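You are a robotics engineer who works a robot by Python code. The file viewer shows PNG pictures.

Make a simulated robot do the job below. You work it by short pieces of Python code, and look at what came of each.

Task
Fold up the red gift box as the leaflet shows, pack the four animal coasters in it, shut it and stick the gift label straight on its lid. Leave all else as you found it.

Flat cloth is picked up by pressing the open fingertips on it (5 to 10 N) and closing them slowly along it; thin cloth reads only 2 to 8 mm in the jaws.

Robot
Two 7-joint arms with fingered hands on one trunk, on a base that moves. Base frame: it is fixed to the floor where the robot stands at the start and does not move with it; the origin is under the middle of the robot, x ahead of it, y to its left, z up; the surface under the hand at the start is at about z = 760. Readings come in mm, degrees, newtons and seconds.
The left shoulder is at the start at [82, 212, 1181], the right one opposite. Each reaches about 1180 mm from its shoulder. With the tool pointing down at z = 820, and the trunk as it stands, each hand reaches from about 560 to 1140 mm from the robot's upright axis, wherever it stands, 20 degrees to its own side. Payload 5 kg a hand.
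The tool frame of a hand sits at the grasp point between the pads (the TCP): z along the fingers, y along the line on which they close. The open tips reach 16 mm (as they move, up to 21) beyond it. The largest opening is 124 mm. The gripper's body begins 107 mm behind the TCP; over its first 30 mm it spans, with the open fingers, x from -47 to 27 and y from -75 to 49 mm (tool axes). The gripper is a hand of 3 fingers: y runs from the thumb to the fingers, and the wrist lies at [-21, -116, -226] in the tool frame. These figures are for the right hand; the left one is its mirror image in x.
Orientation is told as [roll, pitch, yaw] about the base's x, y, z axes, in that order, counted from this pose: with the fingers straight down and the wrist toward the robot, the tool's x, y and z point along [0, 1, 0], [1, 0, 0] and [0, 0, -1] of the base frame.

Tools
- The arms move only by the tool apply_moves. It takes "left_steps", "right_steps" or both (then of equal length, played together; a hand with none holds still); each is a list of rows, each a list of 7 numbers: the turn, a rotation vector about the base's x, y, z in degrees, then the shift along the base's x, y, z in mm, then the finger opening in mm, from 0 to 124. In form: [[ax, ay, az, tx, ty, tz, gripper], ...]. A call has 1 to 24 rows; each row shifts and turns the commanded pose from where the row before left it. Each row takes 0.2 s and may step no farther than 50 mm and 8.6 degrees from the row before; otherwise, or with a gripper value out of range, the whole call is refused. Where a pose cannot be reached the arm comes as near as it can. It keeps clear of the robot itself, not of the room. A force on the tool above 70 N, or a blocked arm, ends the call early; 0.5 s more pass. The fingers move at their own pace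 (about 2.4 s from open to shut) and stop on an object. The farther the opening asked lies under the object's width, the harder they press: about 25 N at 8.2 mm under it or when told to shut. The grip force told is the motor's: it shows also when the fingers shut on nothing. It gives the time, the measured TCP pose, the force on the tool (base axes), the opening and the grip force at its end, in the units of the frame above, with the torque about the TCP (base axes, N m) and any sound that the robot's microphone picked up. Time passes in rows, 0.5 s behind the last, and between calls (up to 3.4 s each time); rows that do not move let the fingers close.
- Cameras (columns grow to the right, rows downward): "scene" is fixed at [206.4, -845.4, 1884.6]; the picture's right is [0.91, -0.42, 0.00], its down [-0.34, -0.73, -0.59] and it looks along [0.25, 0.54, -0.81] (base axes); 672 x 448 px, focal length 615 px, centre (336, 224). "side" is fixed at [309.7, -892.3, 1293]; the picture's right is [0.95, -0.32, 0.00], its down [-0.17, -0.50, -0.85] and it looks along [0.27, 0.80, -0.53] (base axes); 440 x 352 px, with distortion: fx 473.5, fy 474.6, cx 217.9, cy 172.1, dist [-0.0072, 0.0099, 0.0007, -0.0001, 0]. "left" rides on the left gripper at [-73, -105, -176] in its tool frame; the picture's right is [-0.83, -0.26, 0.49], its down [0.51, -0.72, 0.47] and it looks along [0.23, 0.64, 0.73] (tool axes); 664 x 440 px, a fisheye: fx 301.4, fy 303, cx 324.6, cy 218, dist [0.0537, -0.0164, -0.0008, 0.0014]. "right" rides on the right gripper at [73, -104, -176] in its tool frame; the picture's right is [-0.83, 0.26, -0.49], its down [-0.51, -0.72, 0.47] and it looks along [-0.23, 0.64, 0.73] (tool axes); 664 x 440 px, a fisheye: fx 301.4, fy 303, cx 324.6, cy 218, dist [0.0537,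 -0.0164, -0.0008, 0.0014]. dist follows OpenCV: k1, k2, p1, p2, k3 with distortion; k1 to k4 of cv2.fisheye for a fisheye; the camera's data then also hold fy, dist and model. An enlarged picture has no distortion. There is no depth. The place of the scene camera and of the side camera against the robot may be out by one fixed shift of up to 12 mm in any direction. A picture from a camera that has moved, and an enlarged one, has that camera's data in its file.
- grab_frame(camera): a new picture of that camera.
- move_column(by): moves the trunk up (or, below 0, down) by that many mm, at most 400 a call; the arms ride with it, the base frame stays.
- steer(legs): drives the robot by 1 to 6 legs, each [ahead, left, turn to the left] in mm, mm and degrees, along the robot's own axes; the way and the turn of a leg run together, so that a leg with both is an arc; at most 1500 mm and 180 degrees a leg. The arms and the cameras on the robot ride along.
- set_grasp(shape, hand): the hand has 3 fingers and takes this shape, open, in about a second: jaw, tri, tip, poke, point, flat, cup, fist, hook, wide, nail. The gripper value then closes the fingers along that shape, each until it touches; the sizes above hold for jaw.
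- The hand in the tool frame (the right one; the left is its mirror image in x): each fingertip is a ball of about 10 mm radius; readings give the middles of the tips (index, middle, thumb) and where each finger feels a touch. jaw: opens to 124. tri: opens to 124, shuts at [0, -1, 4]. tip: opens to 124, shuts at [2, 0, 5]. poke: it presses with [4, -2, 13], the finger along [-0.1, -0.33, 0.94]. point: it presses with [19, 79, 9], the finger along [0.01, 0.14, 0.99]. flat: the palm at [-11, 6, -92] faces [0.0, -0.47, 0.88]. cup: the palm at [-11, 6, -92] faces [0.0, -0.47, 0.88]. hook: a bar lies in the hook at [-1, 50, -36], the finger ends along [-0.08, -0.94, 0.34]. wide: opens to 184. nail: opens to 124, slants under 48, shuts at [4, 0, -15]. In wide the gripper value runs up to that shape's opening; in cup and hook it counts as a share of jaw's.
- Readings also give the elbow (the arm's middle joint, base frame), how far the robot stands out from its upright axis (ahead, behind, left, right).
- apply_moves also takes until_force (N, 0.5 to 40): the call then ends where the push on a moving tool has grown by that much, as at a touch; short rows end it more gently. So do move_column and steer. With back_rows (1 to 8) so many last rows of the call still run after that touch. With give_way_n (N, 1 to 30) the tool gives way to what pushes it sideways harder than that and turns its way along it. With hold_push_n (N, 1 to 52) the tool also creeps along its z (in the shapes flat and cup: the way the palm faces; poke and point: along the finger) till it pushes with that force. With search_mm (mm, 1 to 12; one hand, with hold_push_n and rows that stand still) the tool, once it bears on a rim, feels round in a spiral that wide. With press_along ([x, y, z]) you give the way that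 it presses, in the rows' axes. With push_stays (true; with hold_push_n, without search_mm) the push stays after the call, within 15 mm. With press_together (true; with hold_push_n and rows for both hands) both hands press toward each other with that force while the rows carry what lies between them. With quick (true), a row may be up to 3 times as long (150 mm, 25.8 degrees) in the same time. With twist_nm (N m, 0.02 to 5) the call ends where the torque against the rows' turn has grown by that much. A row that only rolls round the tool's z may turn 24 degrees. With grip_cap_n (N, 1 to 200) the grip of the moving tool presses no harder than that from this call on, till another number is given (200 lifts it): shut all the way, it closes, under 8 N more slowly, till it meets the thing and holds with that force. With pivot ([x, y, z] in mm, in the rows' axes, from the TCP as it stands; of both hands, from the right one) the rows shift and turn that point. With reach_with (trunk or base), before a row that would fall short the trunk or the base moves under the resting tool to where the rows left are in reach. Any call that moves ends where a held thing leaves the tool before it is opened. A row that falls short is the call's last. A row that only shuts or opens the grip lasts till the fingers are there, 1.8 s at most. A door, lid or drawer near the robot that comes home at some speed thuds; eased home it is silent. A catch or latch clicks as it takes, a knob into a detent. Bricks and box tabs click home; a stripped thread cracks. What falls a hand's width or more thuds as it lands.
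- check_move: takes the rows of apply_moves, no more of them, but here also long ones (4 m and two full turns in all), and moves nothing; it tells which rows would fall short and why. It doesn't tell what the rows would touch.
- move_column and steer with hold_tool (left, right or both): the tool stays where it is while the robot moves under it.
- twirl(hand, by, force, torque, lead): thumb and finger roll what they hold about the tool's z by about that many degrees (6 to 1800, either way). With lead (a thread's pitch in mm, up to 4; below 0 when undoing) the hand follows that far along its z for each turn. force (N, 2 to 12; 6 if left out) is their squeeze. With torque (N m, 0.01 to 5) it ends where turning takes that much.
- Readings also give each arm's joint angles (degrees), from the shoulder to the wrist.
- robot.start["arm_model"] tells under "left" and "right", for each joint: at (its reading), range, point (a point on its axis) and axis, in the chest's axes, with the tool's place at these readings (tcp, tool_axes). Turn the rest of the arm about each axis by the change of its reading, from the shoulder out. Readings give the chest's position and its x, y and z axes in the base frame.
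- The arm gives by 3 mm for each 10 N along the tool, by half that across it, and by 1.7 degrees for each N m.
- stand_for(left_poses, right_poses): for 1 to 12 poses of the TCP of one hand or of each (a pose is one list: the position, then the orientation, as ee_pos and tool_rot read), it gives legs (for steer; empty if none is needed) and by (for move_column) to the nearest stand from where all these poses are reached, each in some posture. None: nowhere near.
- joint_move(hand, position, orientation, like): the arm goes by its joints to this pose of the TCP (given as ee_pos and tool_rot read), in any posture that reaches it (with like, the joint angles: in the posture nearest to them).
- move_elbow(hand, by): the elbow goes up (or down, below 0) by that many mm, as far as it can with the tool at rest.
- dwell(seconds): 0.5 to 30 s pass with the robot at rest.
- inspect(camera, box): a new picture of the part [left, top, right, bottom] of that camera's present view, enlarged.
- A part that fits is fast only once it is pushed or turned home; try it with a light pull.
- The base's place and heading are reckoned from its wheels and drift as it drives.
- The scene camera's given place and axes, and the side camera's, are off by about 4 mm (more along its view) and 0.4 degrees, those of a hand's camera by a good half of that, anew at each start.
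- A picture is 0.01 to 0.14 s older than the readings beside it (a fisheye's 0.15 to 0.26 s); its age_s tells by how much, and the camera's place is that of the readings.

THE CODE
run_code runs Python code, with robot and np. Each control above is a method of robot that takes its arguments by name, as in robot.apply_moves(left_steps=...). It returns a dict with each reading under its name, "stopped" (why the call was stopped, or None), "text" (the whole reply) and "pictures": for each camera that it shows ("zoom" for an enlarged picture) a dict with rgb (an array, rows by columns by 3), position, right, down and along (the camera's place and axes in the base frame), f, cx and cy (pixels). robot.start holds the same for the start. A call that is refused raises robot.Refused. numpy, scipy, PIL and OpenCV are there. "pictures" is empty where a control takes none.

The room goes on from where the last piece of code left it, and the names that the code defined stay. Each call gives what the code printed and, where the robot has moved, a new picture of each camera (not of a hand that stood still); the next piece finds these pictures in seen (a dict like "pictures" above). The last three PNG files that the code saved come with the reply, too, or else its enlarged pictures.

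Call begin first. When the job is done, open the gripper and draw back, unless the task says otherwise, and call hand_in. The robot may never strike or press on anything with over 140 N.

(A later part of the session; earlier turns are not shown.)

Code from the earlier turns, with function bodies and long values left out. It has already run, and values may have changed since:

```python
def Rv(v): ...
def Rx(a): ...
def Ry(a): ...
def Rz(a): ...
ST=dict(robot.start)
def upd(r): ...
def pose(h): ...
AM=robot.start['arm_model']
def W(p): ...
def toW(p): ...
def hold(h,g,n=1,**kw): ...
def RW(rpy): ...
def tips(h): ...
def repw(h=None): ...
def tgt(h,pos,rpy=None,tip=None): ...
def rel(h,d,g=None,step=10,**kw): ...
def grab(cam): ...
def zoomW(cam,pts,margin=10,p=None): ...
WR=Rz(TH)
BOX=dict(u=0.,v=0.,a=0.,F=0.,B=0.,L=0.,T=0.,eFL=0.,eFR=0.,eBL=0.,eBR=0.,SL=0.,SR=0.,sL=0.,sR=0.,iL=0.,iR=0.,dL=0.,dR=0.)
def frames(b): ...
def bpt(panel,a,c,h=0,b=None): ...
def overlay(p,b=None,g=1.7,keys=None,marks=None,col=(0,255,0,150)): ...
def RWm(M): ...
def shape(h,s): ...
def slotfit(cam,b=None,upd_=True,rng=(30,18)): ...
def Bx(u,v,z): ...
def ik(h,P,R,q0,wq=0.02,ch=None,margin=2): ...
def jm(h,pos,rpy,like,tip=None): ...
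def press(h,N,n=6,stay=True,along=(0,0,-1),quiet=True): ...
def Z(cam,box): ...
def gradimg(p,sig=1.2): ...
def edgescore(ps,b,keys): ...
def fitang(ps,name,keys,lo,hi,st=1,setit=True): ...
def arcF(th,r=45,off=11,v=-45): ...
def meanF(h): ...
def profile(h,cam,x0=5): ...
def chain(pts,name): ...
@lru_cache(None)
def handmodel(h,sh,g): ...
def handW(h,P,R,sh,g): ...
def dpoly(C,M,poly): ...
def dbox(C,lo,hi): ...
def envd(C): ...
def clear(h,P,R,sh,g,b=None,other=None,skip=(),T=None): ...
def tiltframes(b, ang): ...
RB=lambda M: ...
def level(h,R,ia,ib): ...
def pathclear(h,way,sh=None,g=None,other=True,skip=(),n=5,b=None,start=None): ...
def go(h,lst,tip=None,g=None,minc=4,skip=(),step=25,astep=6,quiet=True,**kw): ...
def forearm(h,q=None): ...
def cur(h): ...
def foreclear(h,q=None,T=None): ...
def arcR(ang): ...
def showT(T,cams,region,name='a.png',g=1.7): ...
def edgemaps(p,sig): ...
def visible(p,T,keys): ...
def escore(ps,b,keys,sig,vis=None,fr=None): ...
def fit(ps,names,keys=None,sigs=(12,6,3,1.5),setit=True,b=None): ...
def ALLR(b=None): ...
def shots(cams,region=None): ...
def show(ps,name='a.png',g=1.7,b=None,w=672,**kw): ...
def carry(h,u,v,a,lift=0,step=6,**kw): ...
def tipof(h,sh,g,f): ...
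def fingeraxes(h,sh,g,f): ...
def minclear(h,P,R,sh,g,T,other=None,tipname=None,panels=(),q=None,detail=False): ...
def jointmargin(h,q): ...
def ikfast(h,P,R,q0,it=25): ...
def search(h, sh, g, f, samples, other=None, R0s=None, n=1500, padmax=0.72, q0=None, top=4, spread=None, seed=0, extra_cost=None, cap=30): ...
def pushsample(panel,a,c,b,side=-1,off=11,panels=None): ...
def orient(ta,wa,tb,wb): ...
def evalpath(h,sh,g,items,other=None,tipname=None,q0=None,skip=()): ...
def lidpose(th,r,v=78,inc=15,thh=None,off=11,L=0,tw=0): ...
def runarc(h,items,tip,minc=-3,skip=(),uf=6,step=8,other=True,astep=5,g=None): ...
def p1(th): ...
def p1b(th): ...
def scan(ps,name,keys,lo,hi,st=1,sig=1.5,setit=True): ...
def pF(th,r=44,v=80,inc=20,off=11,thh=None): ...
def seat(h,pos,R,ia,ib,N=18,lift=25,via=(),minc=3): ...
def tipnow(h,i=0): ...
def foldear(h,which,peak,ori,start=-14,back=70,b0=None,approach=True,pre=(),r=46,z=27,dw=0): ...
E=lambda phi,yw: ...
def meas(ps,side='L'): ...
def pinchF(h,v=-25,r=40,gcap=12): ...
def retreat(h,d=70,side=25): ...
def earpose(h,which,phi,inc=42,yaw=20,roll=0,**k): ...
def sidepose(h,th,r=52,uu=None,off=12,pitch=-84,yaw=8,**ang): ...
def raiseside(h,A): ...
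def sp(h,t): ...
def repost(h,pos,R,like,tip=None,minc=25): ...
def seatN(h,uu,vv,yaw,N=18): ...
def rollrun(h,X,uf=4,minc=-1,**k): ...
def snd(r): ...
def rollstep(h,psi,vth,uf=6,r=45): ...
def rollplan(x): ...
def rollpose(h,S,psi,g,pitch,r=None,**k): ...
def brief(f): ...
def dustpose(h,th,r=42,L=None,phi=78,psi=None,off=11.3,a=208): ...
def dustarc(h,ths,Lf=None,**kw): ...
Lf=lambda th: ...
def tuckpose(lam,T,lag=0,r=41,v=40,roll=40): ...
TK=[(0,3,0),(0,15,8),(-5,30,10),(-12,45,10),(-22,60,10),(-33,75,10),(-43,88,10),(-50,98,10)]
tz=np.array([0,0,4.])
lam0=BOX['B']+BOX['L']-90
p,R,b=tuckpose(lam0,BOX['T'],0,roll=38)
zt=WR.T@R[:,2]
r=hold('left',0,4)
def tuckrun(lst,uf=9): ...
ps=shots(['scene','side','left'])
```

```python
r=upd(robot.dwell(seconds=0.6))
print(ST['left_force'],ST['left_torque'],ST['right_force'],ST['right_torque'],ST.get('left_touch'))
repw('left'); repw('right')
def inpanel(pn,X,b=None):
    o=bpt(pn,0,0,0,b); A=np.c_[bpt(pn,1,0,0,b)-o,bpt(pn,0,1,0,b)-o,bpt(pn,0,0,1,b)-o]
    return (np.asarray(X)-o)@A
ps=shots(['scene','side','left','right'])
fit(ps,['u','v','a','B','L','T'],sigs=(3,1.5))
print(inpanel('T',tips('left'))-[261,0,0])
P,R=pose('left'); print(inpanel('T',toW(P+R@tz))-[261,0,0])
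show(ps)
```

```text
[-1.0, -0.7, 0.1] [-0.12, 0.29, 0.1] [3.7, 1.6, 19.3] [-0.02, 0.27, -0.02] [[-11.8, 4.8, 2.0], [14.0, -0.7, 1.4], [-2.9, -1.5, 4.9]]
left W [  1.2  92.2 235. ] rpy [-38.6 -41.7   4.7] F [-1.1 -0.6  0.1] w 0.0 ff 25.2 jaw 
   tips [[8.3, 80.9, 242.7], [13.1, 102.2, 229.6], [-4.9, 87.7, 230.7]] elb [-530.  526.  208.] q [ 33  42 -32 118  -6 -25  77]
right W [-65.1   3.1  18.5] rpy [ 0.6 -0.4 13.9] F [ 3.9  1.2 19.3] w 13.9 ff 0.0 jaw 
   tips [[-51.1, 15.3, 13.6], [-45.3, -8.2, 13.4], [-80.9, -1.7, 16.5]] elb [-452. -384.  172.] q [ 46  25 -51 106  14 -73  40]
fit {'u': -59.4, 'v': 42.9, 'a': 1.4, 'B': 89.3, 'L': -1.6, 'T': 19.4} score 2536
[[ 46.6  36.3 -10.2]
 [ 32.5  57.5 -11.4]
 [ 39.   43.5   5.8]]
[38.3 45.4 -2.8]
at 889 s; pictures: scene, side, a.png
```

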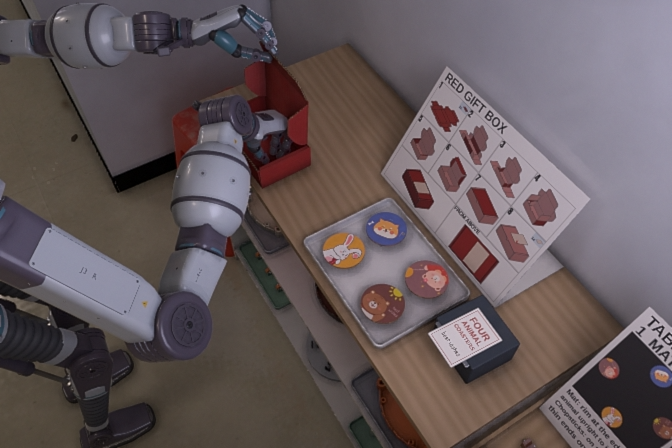

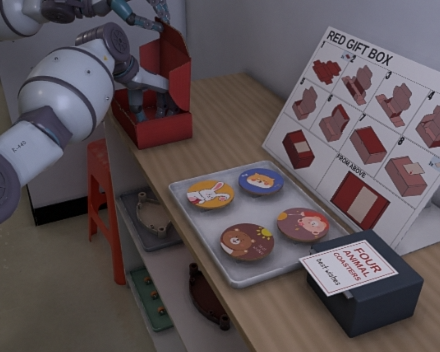

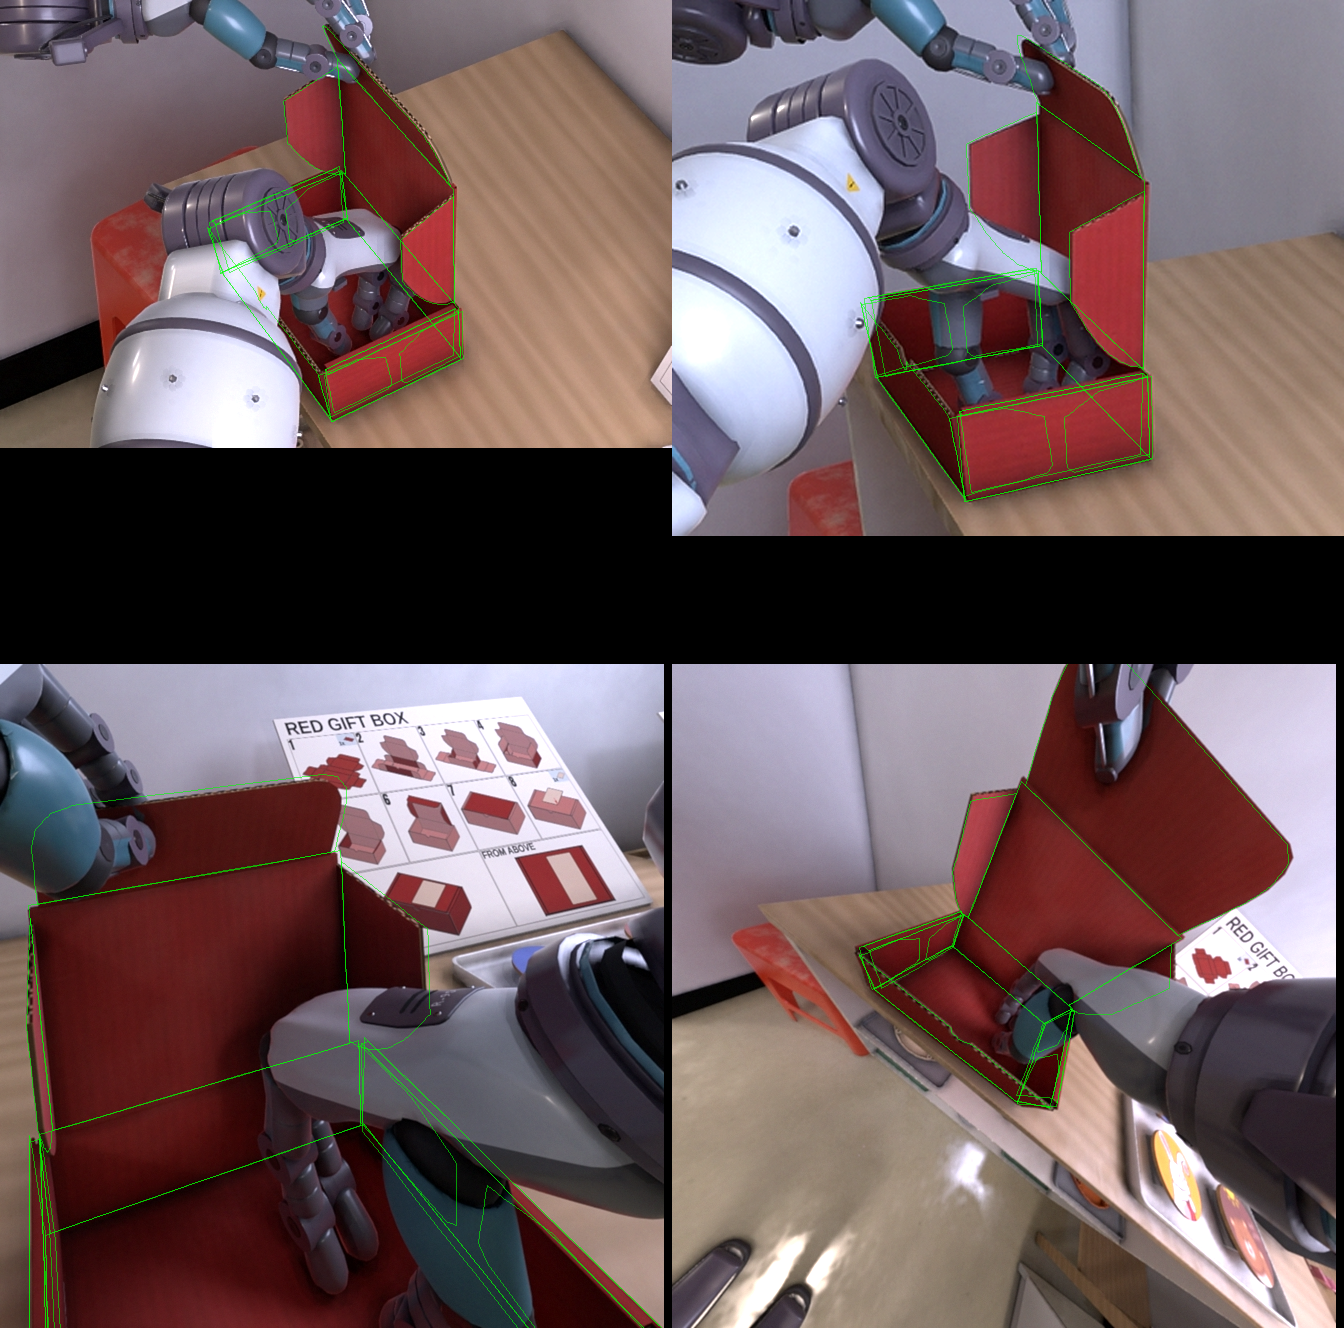

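```python
def pframe(pn,b=None):
    o=bpt(pn,0,0,0,b); A=np.c_[bpt(pn,1,0,0,b)-o,bpt(pn,0,1,0,b)-o,bpt(pn,0,0,1,b)-o]; return o,A
def attach(h,pn):
    P,R=pose(h); o,A=pframe(pn); return ((toW(P)-o)@A, A.T@WR.T@R)
def attached(at,pn,b):
    o,A=pframe(pn,b); return o+A@at[0], WR@A@at[1], b
def st(lam,T):
    b=dict(BOX); b['L']=lam-(b['B']-90); b['T']=T; return b
AT=attach('left','T'); print(np.linalg.det(AT[1]))
q=np.array(ST['left_joint angles'],float)
for lam,T in [(-5,30),(-12,45),(-22,60),(-33,75),(-43,88),(-50,98)]:
    p,R,b=attached(AT,'T',st(lam,T)); P=W(p)
    res=ikfast('left',P,R,q); q=res[0]
    c=[x for x in clear('left',P,R,'jaw',2,b=b,other=cur('right')) if not (x[1] in('itip','mtip','ttip') and x[2]=='T')]
    print(lam,T,np.round(p),np.round(q),np.round(res[1],1),c[:4],foreclear('left',q,frames(b))[:1])
for lam,T in [(-3,26),(-5,33),(-8,40)]:
    runarc('left',[attached(AT,'T',st(lam,T))],np.zeros(3),minc=-8,uf=9,step=4,astep=3)
    print(ST['left_torque'])
ps=shots(['scene','side','left','right'])
BOX.update(st(-8,40))
fit(ps,['L','T'],keys=['L','T','dR','dL'],sigs=(6,3,1.5))
fit(ps,['u','v','a','B','L','T'],sigs=(3,1.5))
show(ps)
```

```text
1.0000000000000087
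-5 30 [  2.  92. 233.] [ 27.  36. -27. 116. -16. -17.  76.] 0.0 [(6.4, 'index', 'T'), (12.6, 'thumb', 'T'), (14.3, 'middle', 'T'), (22.7, 'ttip', 'L')] [(188, 'SL')]
-12 45 [ 13.  92. 228.] [ 24.  29. -21. 112. -25.  -6.  74.] 0.0 [(6.4, 'index', 'T'), (12.6, 'thumb', 'T'), (14.3, 'middle', 'T'), (22.7, 'ttip', 'L')] [(158, 'SL')]
-22 60 [ 32.  93. 219.] [ 23.  23. -17. 106. -29.   3.  72.] 0.0 [(6.4, 'index', 'T'), (12.6, 'thumb', 'T'), (14.3, 'middle', 'T'), (22.4, 'thumb', 'dL')] [(129, 'SL')]
-33 75 [ 52.  93. 206.] [ 24.  18. -13. 100. -31.  11.  68.] 0.0 [(6.4, 'index', 'T'), (12.6, 'thumb', 'T'), (14.3, 'middle', 'T'), (15.9, 'thumb', 'dL')] [(100, 'SL')]
-43 88 [ 68.  94. 190.] [ 25.  14. -11.  95. -32.  18.  65.] 0.0 [(6.4, 'index', 'T'), (9.2, 'thumb', 'dL'), (12.6, 'thumb', 'T'), (14.3, 'middle', 'T')] [(77, 'SL')]
-50 98 [ 77.  94. 177.] [ 26.  11.  -8.  90. -32.  25.  61.] 0.0 [(2.4, 'thumb', 'dL'), (6.4, 'index', 'T'), (12.6, 'thumb', 'T'), (14.3, 'middle', 'T')] [(61, 'SL')]
arc done F [-1.9 -2.7  2.2] min clr (-4.3, 'ttip', 'T')  {}
[-0.07, 0.25, 0.08]
arc done F [-1.8 -3.7  2.8] min clr (-4.3, 'ttip', 'T')  {}
[-0.15, 0.22, 0.09]
arc done F [-2.4 -1.7 -0. ] min clr (-4.3, 'ttip', 'T')  {}
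[-0.13, 0.27, 0.15]
fit {'L': -8.5, 'T': 43.0} score 1069
fit {'u': -58.5, 'v': 43.4, 'a': 1.7, 'B': 86.8, 'L': -2.4, 'T': 36.2} score 2637
at 894 s; pictures: scene, left, side, a.png
```

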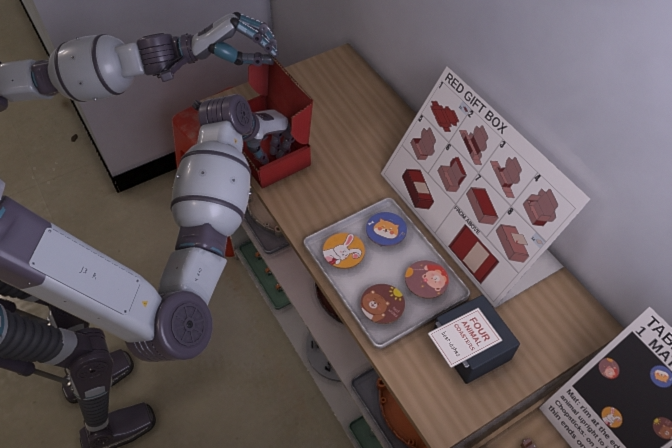

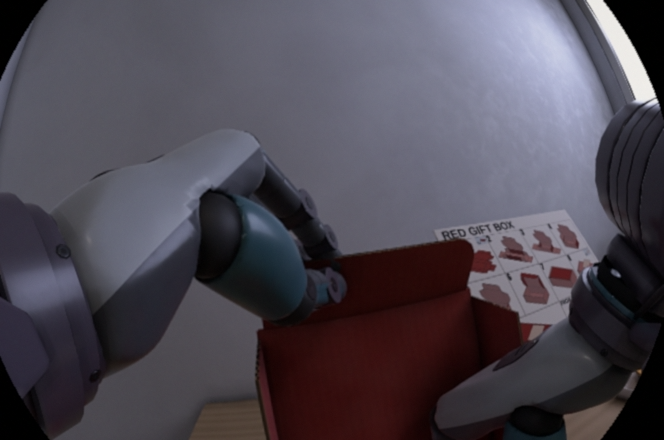

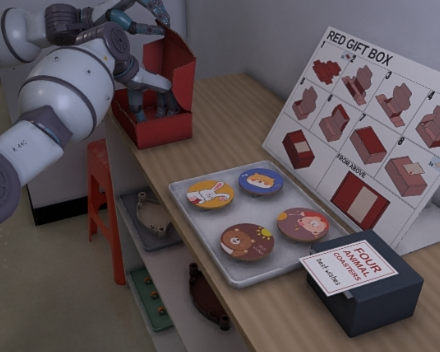

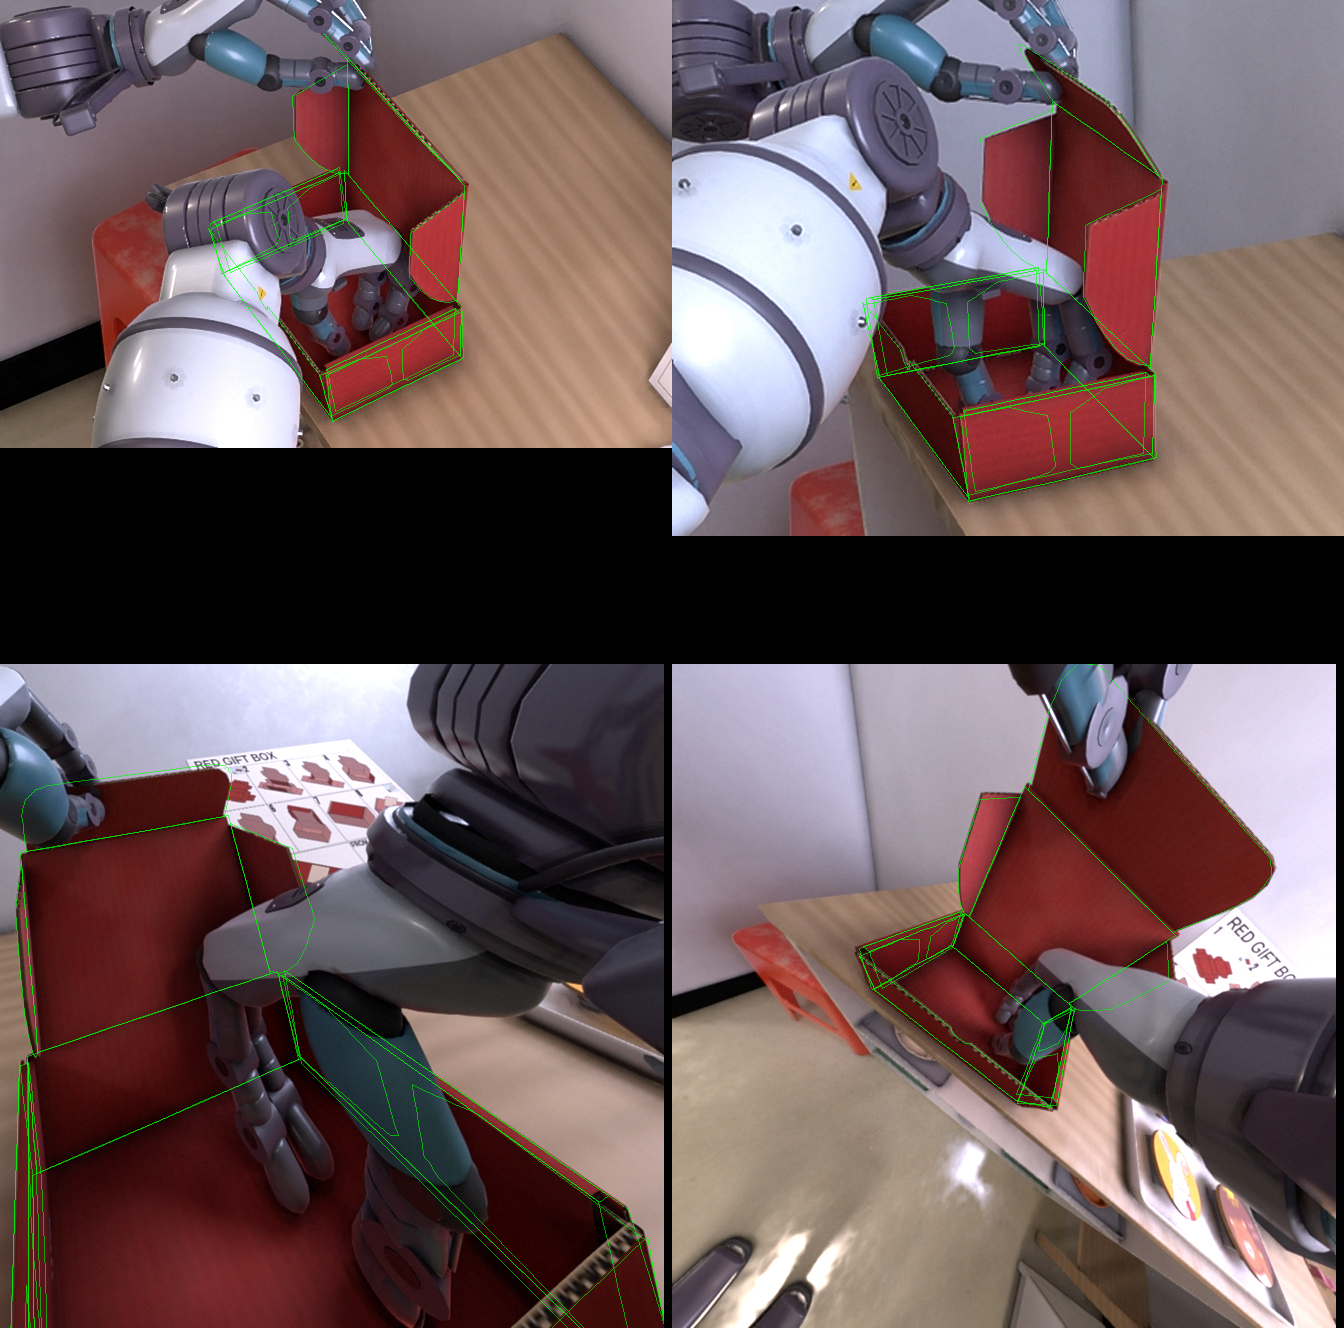

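```python
def attlag(at,pn,b,dl):
    p,R,b=attached(at,pn,b); ax=WR@Rz(b['a'])@np.array([0,1.,0]); return p,Rv(ax*dl)@R,b
for lam,T,dl in [(-13,50,0),(-21,62,2),(-31,75,4)]:
    it=attlag(AT,'T',st(lam,T),dl)
    print([x for x in clear('left',W(it[0]),it[1],'jaw',2,b=it[2],other=cur('right')) if x[2]!='T'][:3])
    runarc('left',[it],np.zeros(3),minc=-8,uf=9,step=5,astep=3)
    print(ST['left_torque'])
ps=shots(['scene','side','left','right'])
BOX.update(st(-31,73))
fit(ps,['L','T'],keys=['L','T','dR','dL'],sigs=(6,3,1.5))
fit(ps,['u','v','a','B','L','T'],sigs=(3,1.5))
show(ps)
```

```text
[(22.7, 'ttip', 'L'), (26.5, 'mtip', 'L'), (29.9, 'thumb', 'dL')]
arc done F [-2.5 -3.2 -0.3] min clr (-4.3, 'ttip', 'T')  {}
[-0.16, 0.33, 0.11]
[(22.5, 'thumb', 'dL'), (23.1, 'ttip', 'L'), (25.9, 'mtip', 'L')]
arc done F [-2.8 -5.9  0.5] min clr (-4.0, 'ttip', 'T')  {}
[-0.12, 0.29, 0.06]
[(18.0, 'thumb', 'dL'), (23.4, 'ttip', 'L'), (25.3, 'mtip', 'L')]
arc done F [-2.  -6.1  2.8] min clr (-3.8, 'ttip', 'T')  {}
[-0.12, 0.17, 0.05]
fit {'L': -28.5, 'T': 74.2} score 1162
fit {'u': -59.0, 'v': 46.0, 'a': 2.0, 'B': 84.1, 'L': -24.9, 'T': 74.7} score 2800
at 899 s; pictures: scene, left, side, a.png
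```

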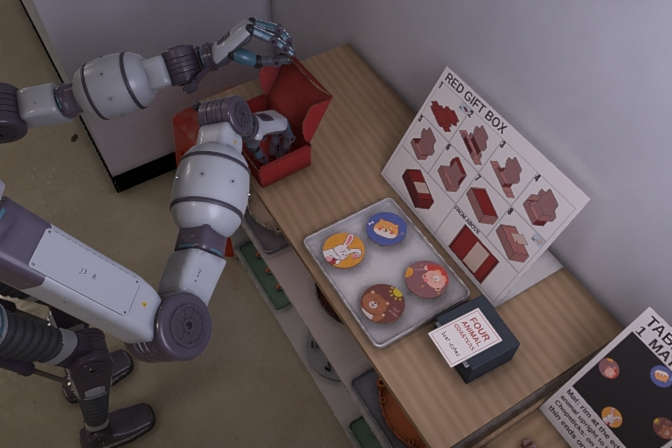

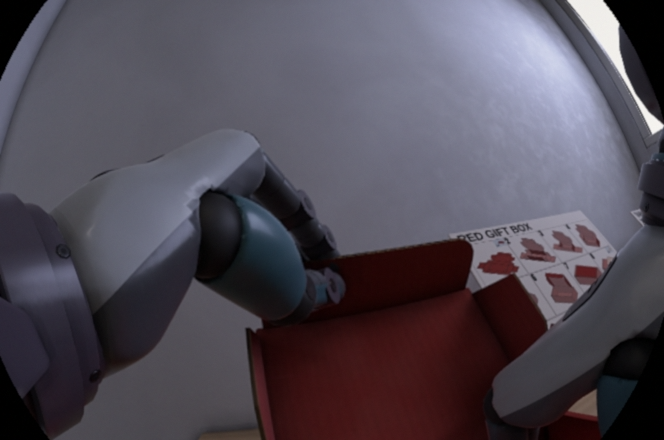

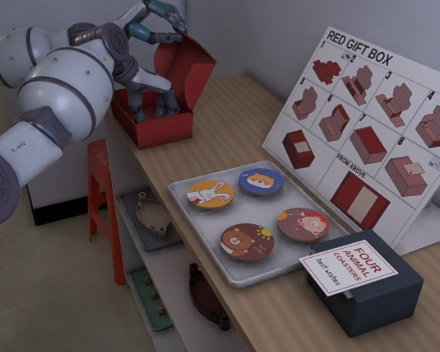

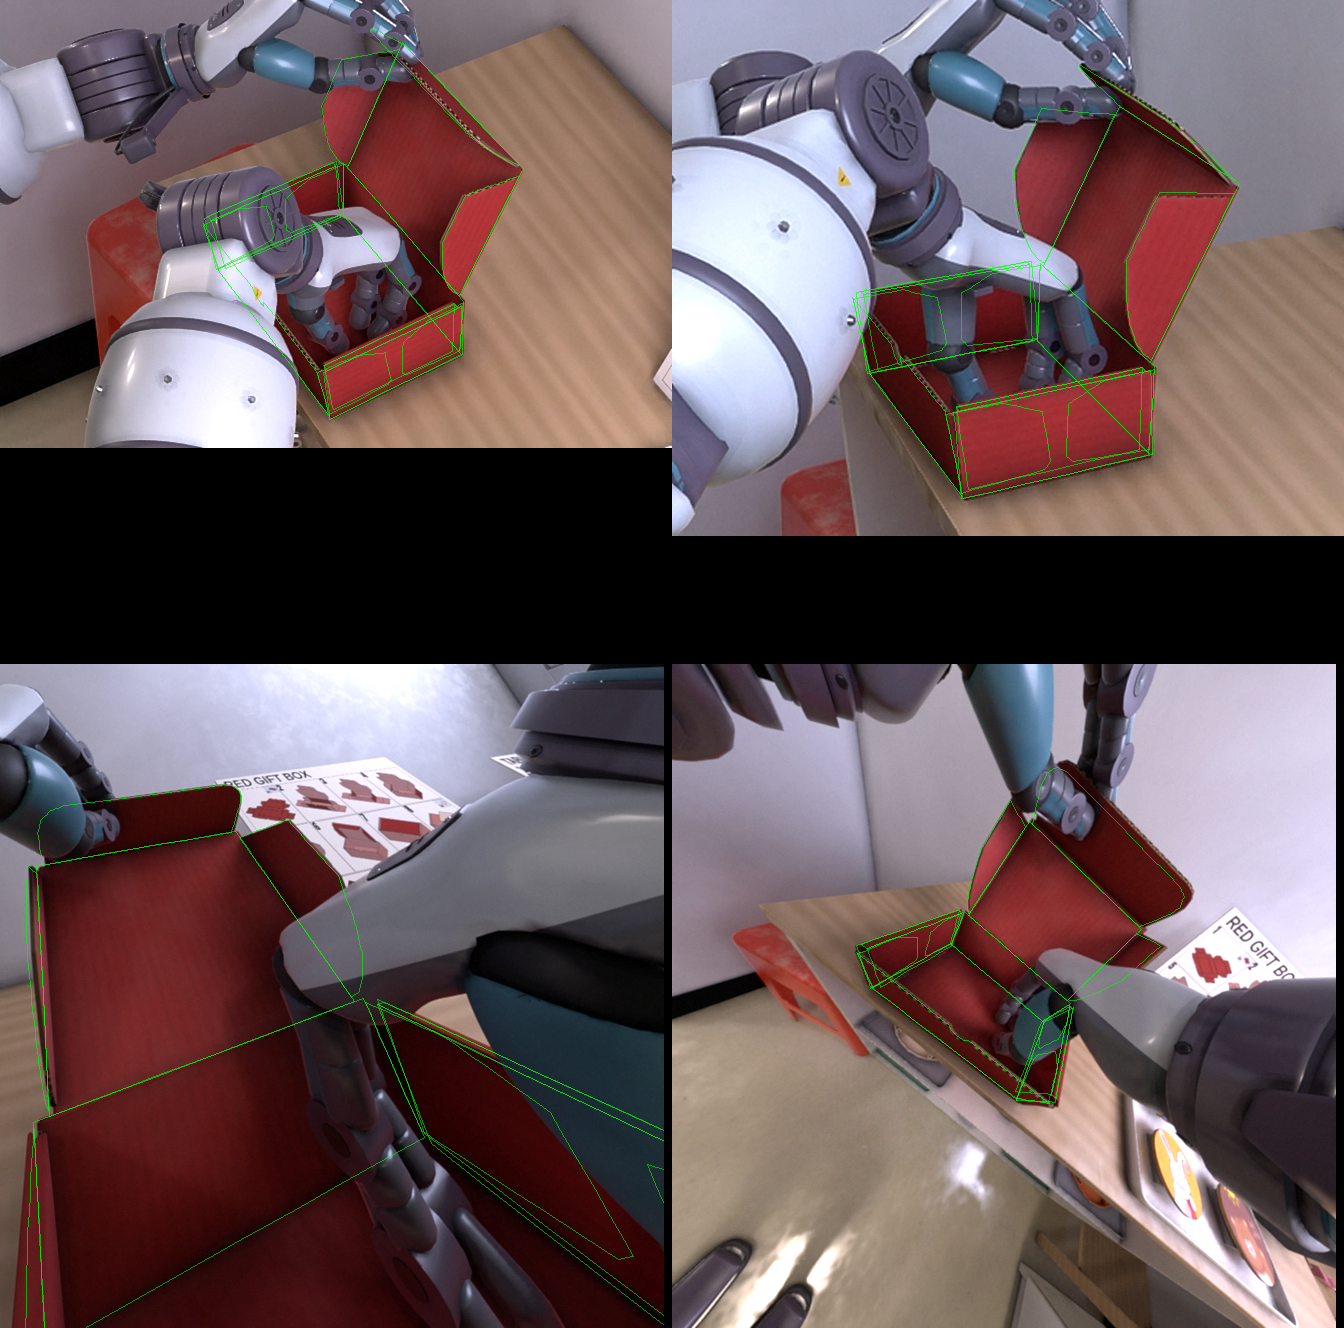

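```python
rel('left',[0,-3,0],quiet=True); print(meanF('left'))
AT=attach('left','T')
for lam,T,dl in [(-40,87,2),(-48,98,5)]:
    it=attlag(AT,'T',st(lam,T),dl)
    print([x for x in clear('left',W(it[0]),it[1],'jaw',2,b=it[2],other=cur('right')) if x[2]!='T'][:3])
    runarc('left',[it],np.zeros(3),minc=-8,uf=9,step=5,astep=3)
    print(ST['left_torque'])
ps=shots(['scene','side','left','right'])
BOX.update(st(-48,98))
fit(ps,['L','T'],keys=['L','T','dR','dL'],sigs=(6,3,1.5))
fit(ps,['u','v','a','B','L','T'],sigs=(3,1.5))
show(ps)
```

```text
[-2.4 -1.6  1.1]
[(16.5, 'thumb', 'dL'), (25.0, 'ttip', 'L'), (25.6, 'mtip', 'L')]
arc done F [-2.3 -1.1  2.2] min clr (-1.8, 'itip', 'T')  {}
[-0.1, 0.2, 0.07]
[(11.3, 'thumb', 'dL'), (23.2, 'ttip', 'L'), (24.7, 'mtip', 'L')]
arc done F [-1.9 -6.1  1.6] min clr (-1.6, 'itip', 'T')  {}
[-0.16, 0.17, 0.1]
fit {'L': -43.4, 'T': 98.0} score 1216
fit {'u': -59.2, 'v': 45.1, 'a': 2.3, 'B': 83.6, 'L': -42.5, 'T': 97.9} score 2814
at 905 s; pictures: scene, left, side, a.png
```

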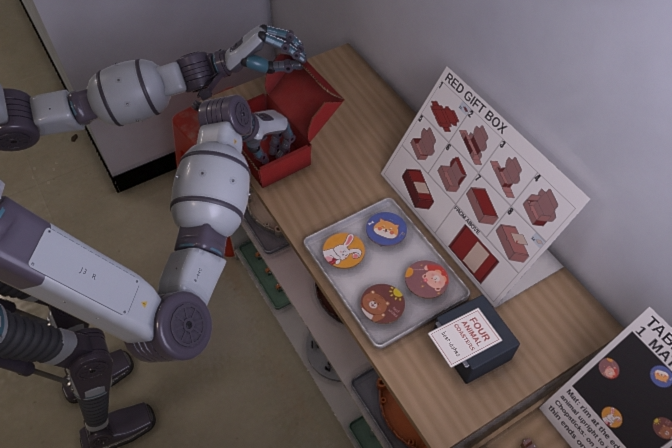

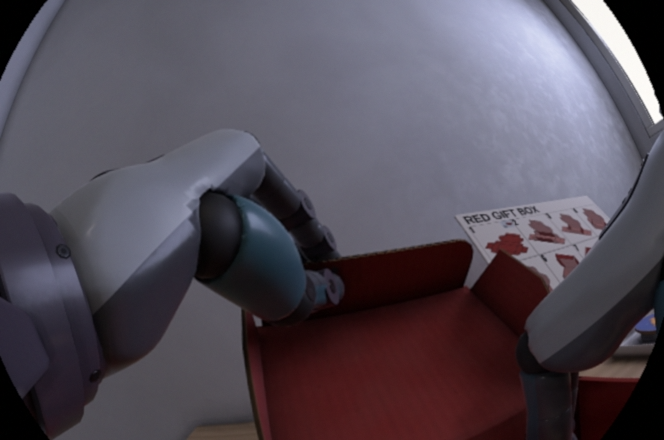

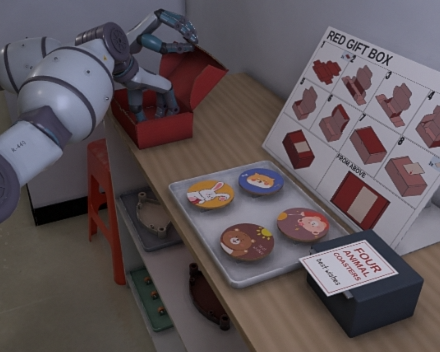

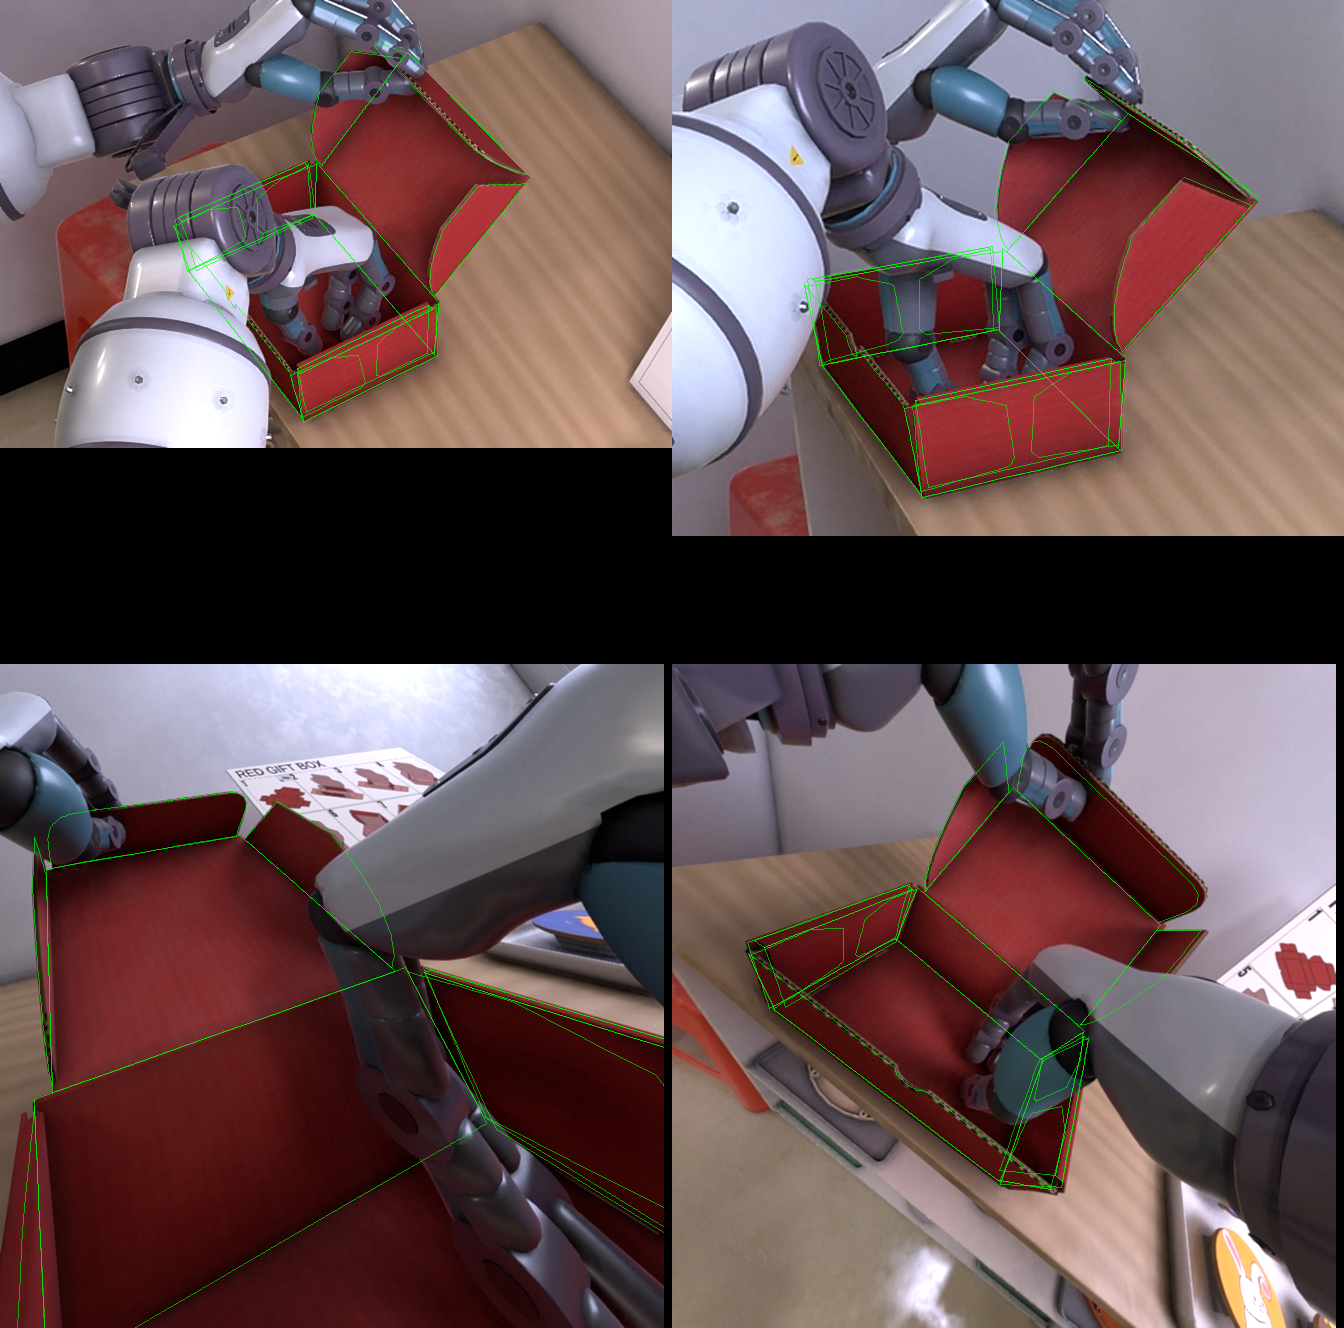

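```python
rel('left',[0,-2.5,0],quiet=True)
AT=attach('left','T')
for lam,T,dl in [(-38,86,6),(-27,74,12)]:
    it=attlag(AT,'T',st(lam,T),dl)
    runarc('left',[it],np.zeros(3),minc=-8,uf=9,step=5,astep=3)
    print(ST['left_torque'])
r=hold('left',26,4); print(snd(r))
P,R=pose('left'); zt=WR.T@R[:,2]
rel('left',-zt*60,step=10,quiet=True)
ps=shots(['scene','side','left','right'])
BOX.update(B=87); BOX.update(st(-22,68))
fit(ps,['L','T'],keys=['L','T','dR','dL'],sigs=(8,4,1.5))
fit(ps,['u','v','a','B','L','T','dL','dR','F'],sigs=(3,1.5))
show(ps)
```

```text
arc done F [-1.8 -0.1  0.6] min clr (-2.4, 'ttip', 'T')  {}
[-0.09, 0.11, 0.09]
arc done F [-0.7 -3.7  0. ] min clr (-1.8, 'ttip', 'T')  {}
[-0.07, 0.11, 0.06]
{}
fit {'L': -25.6, 'T': 69.0} score 1267
fit {'u': -59.8, 'v': 47.0, 'a': 2.8, 'B': 84.2, 'L': -22.0, 'T': 69.5, 'dL': 87.8, 'dR': 85.9, 'F': 86.4} score 3090
at 914 s; pictures: scene, left, side, a.png
```

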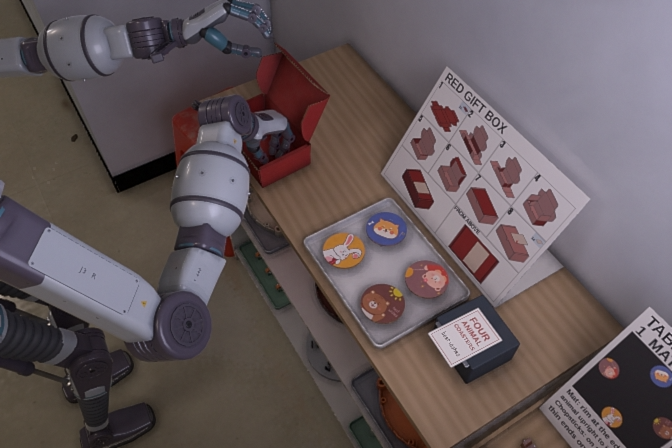

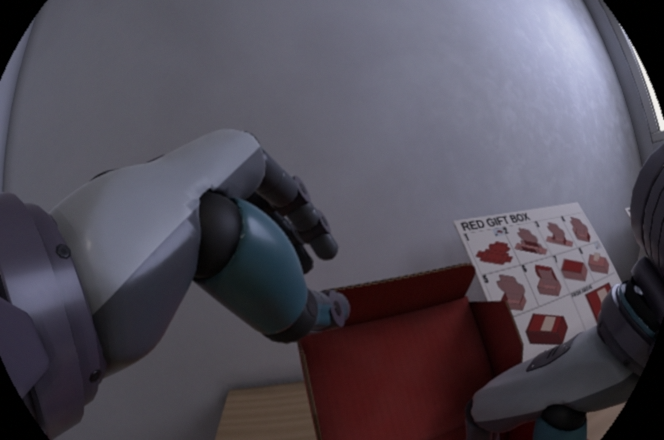

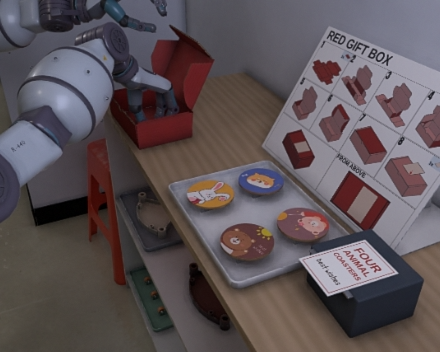

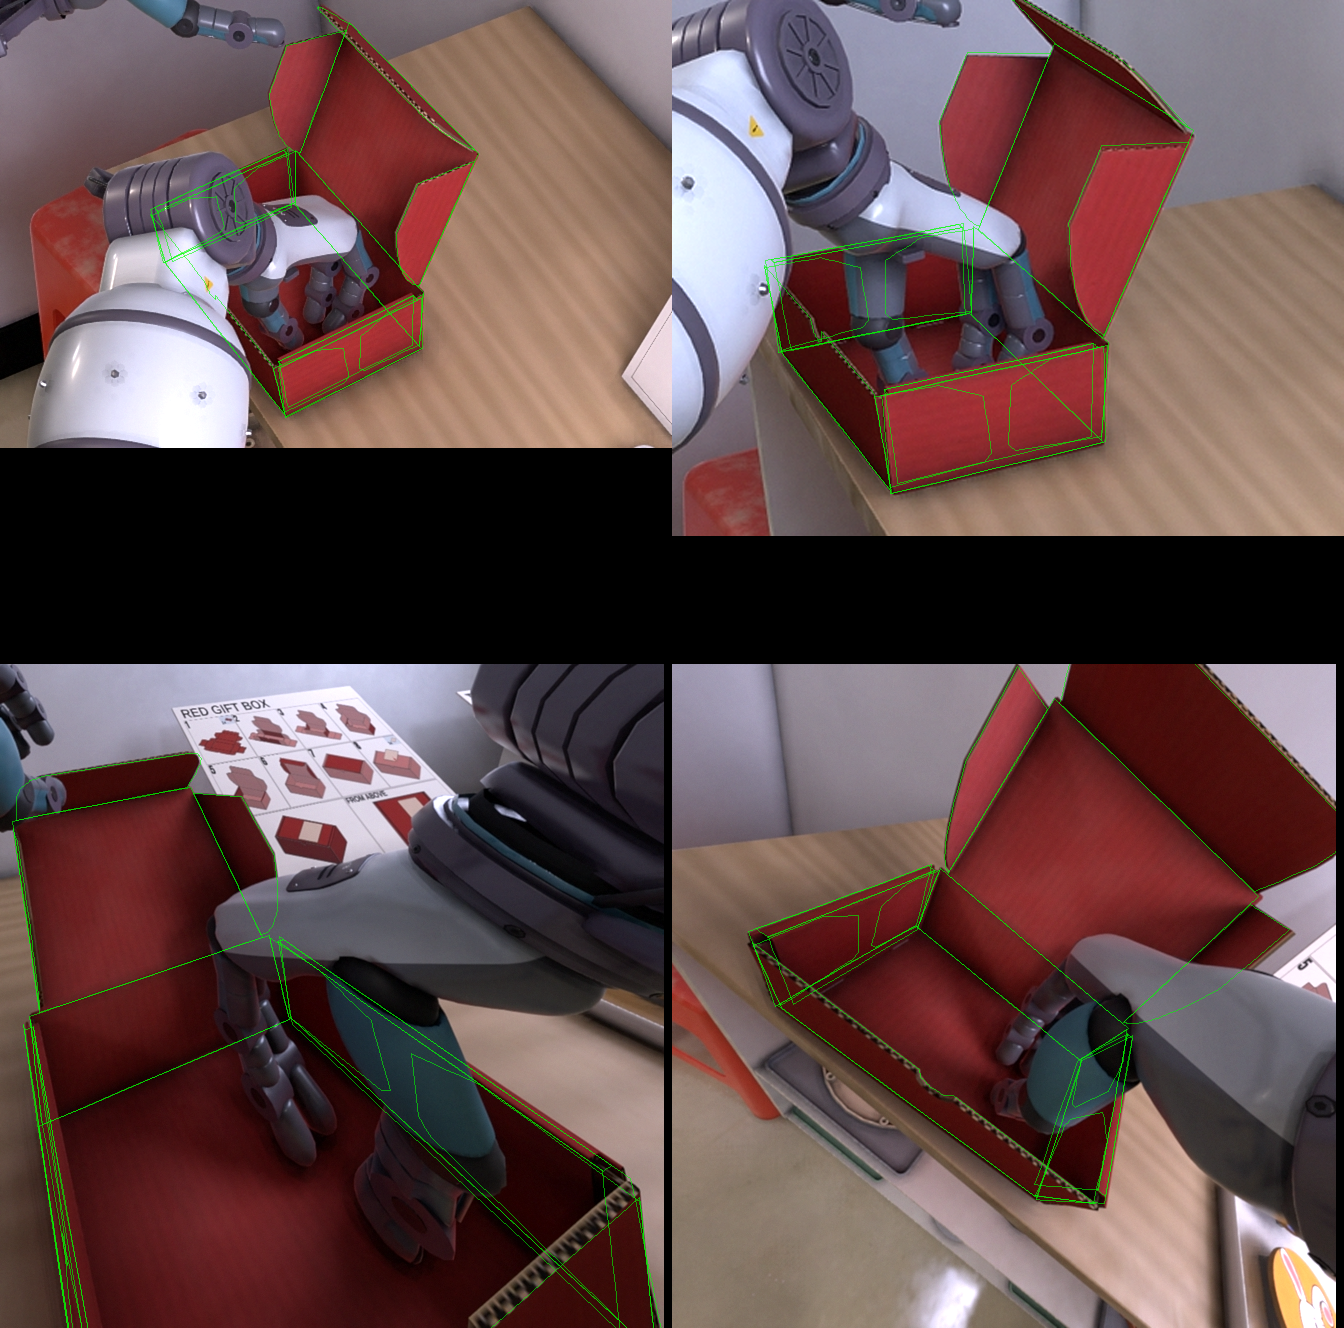

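```python
go('left',[(Bx(-20,190,230),RB(Rz(-20)@Ry(-20)@Rx(-30))),(Bx(-40,220,150),RB(Rz(-35)@Rx(-25)))],g=26,minc=8)
print(ST['left_joint angles'])
rel('right',[0,0,10],step=4,quiet=True)
rel('right',[0,0,85],step=15,quiet=True)
go('right',[(Bx(-40,-60,140),RB(Rz(10))),([-60,-300,170],RW([0,0,0]))],g=124,minc=8)
print(ST['right_joint angles'])
ps=shots(['scene','side','left','right'])
fit(ps,['u','v','a','B','L','T','dL','dR','F'],sigs=(3,1.5))
show(ps)
```

```text
[88.0, 73.2, -92.9, 109.6, 104.1, -32.3, -1.7]
Traceback (most recent call last):
  File "code124", line 5, in <module>
    go('right',[(Bx(-40,-60,140),RB(Rz(10))),([-60,-300,170],RW([0,0,0]))],g=124,minc=8)
    ~~^^^^^^^^^^^^^^^^^^^^^^^^^^^^^^^^^^^^^^^^^^^^^^^^^^^^^^^^^^^^^^^^^^^^^^^^^^^^^^^^^^
  File "code42", line 18, in go
    if c[0][0]<minc: raise RuntimeError('clearance '+str(c))
                     ^^^^^^^^^^^^^^^^^^^^^^^^^^^^^^^^^^^^^^^
RuntimeError: clearance [(5.6, 'mtip', 'dR'), (6.9, 'middle', 'dR'), (8.1, 'itip', 'dR'), (15.3, 'index', 'dR'), (24.6, 'mtip', 'L')]
at 921 s; pictures: scene, right, left, side
```

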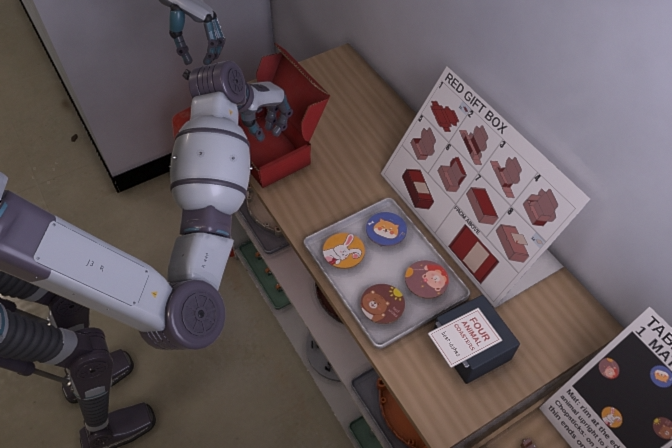

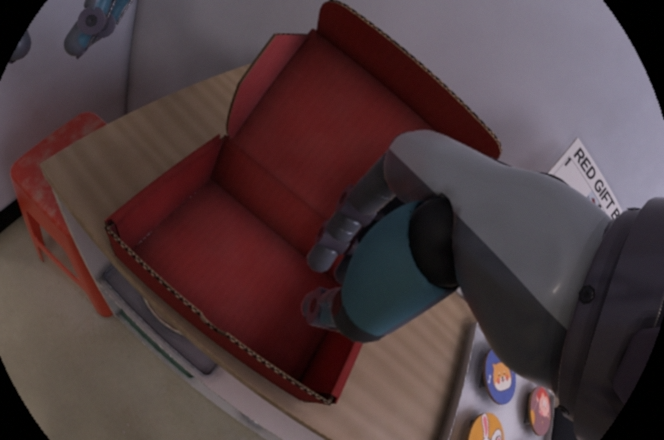

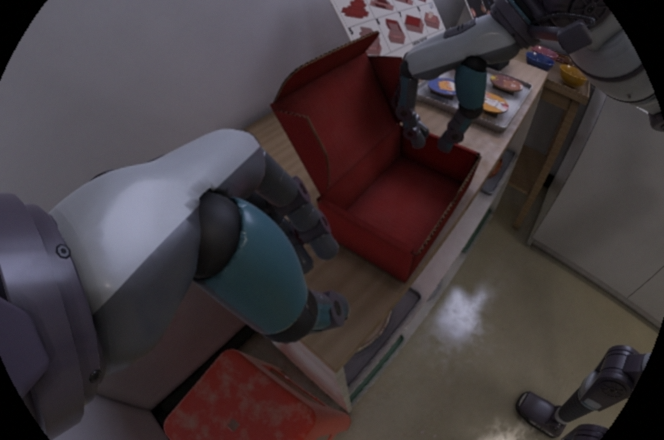

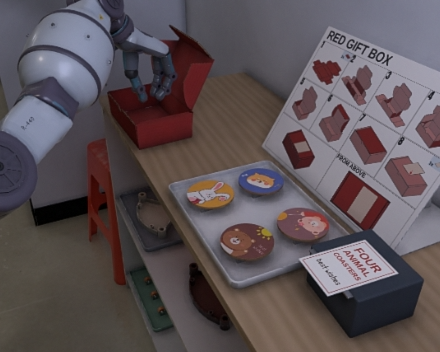

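```python
ps=shots(['scene','side','left','right'])
fit(ps,['u','v','a','B','L','T','dL','dR','F'],sigs=(3,1.5))
TR=[[u,v,z] for u in(-110,110) for v in(-255,-550) for z in(0,40)]
pc1=zoomW('scene',TR,margin=4); pc2=zoomW('side',TR,margin=4)
go('right',[(Bx(-45,-60,140),RB(Rz(10))),([-90,-330,150],RW([0,0,0]))],minc=8)
print(ST['right_joint angles'])
hold('right',124,1); hold('right',124,2)
pc3=zoomW('right',TR,margin=4)
show([pc1,pc2,pc3,grab('right')],b=False,g=1.2)
```

```text
fit {'u': -60.2, 'v': 46.5, 'a': 2.8, 'B': 84.2, 'L': -22.3, 'T': 70.0, 'dL': 86.7, 'dR': 86.9, 'F': 87.9} score 3225
[35.8, 56.4, -25.2, 120.4, 37.2, -72.8, 39.0]
at 931 s; pictures: scene, right, side, a.png
```

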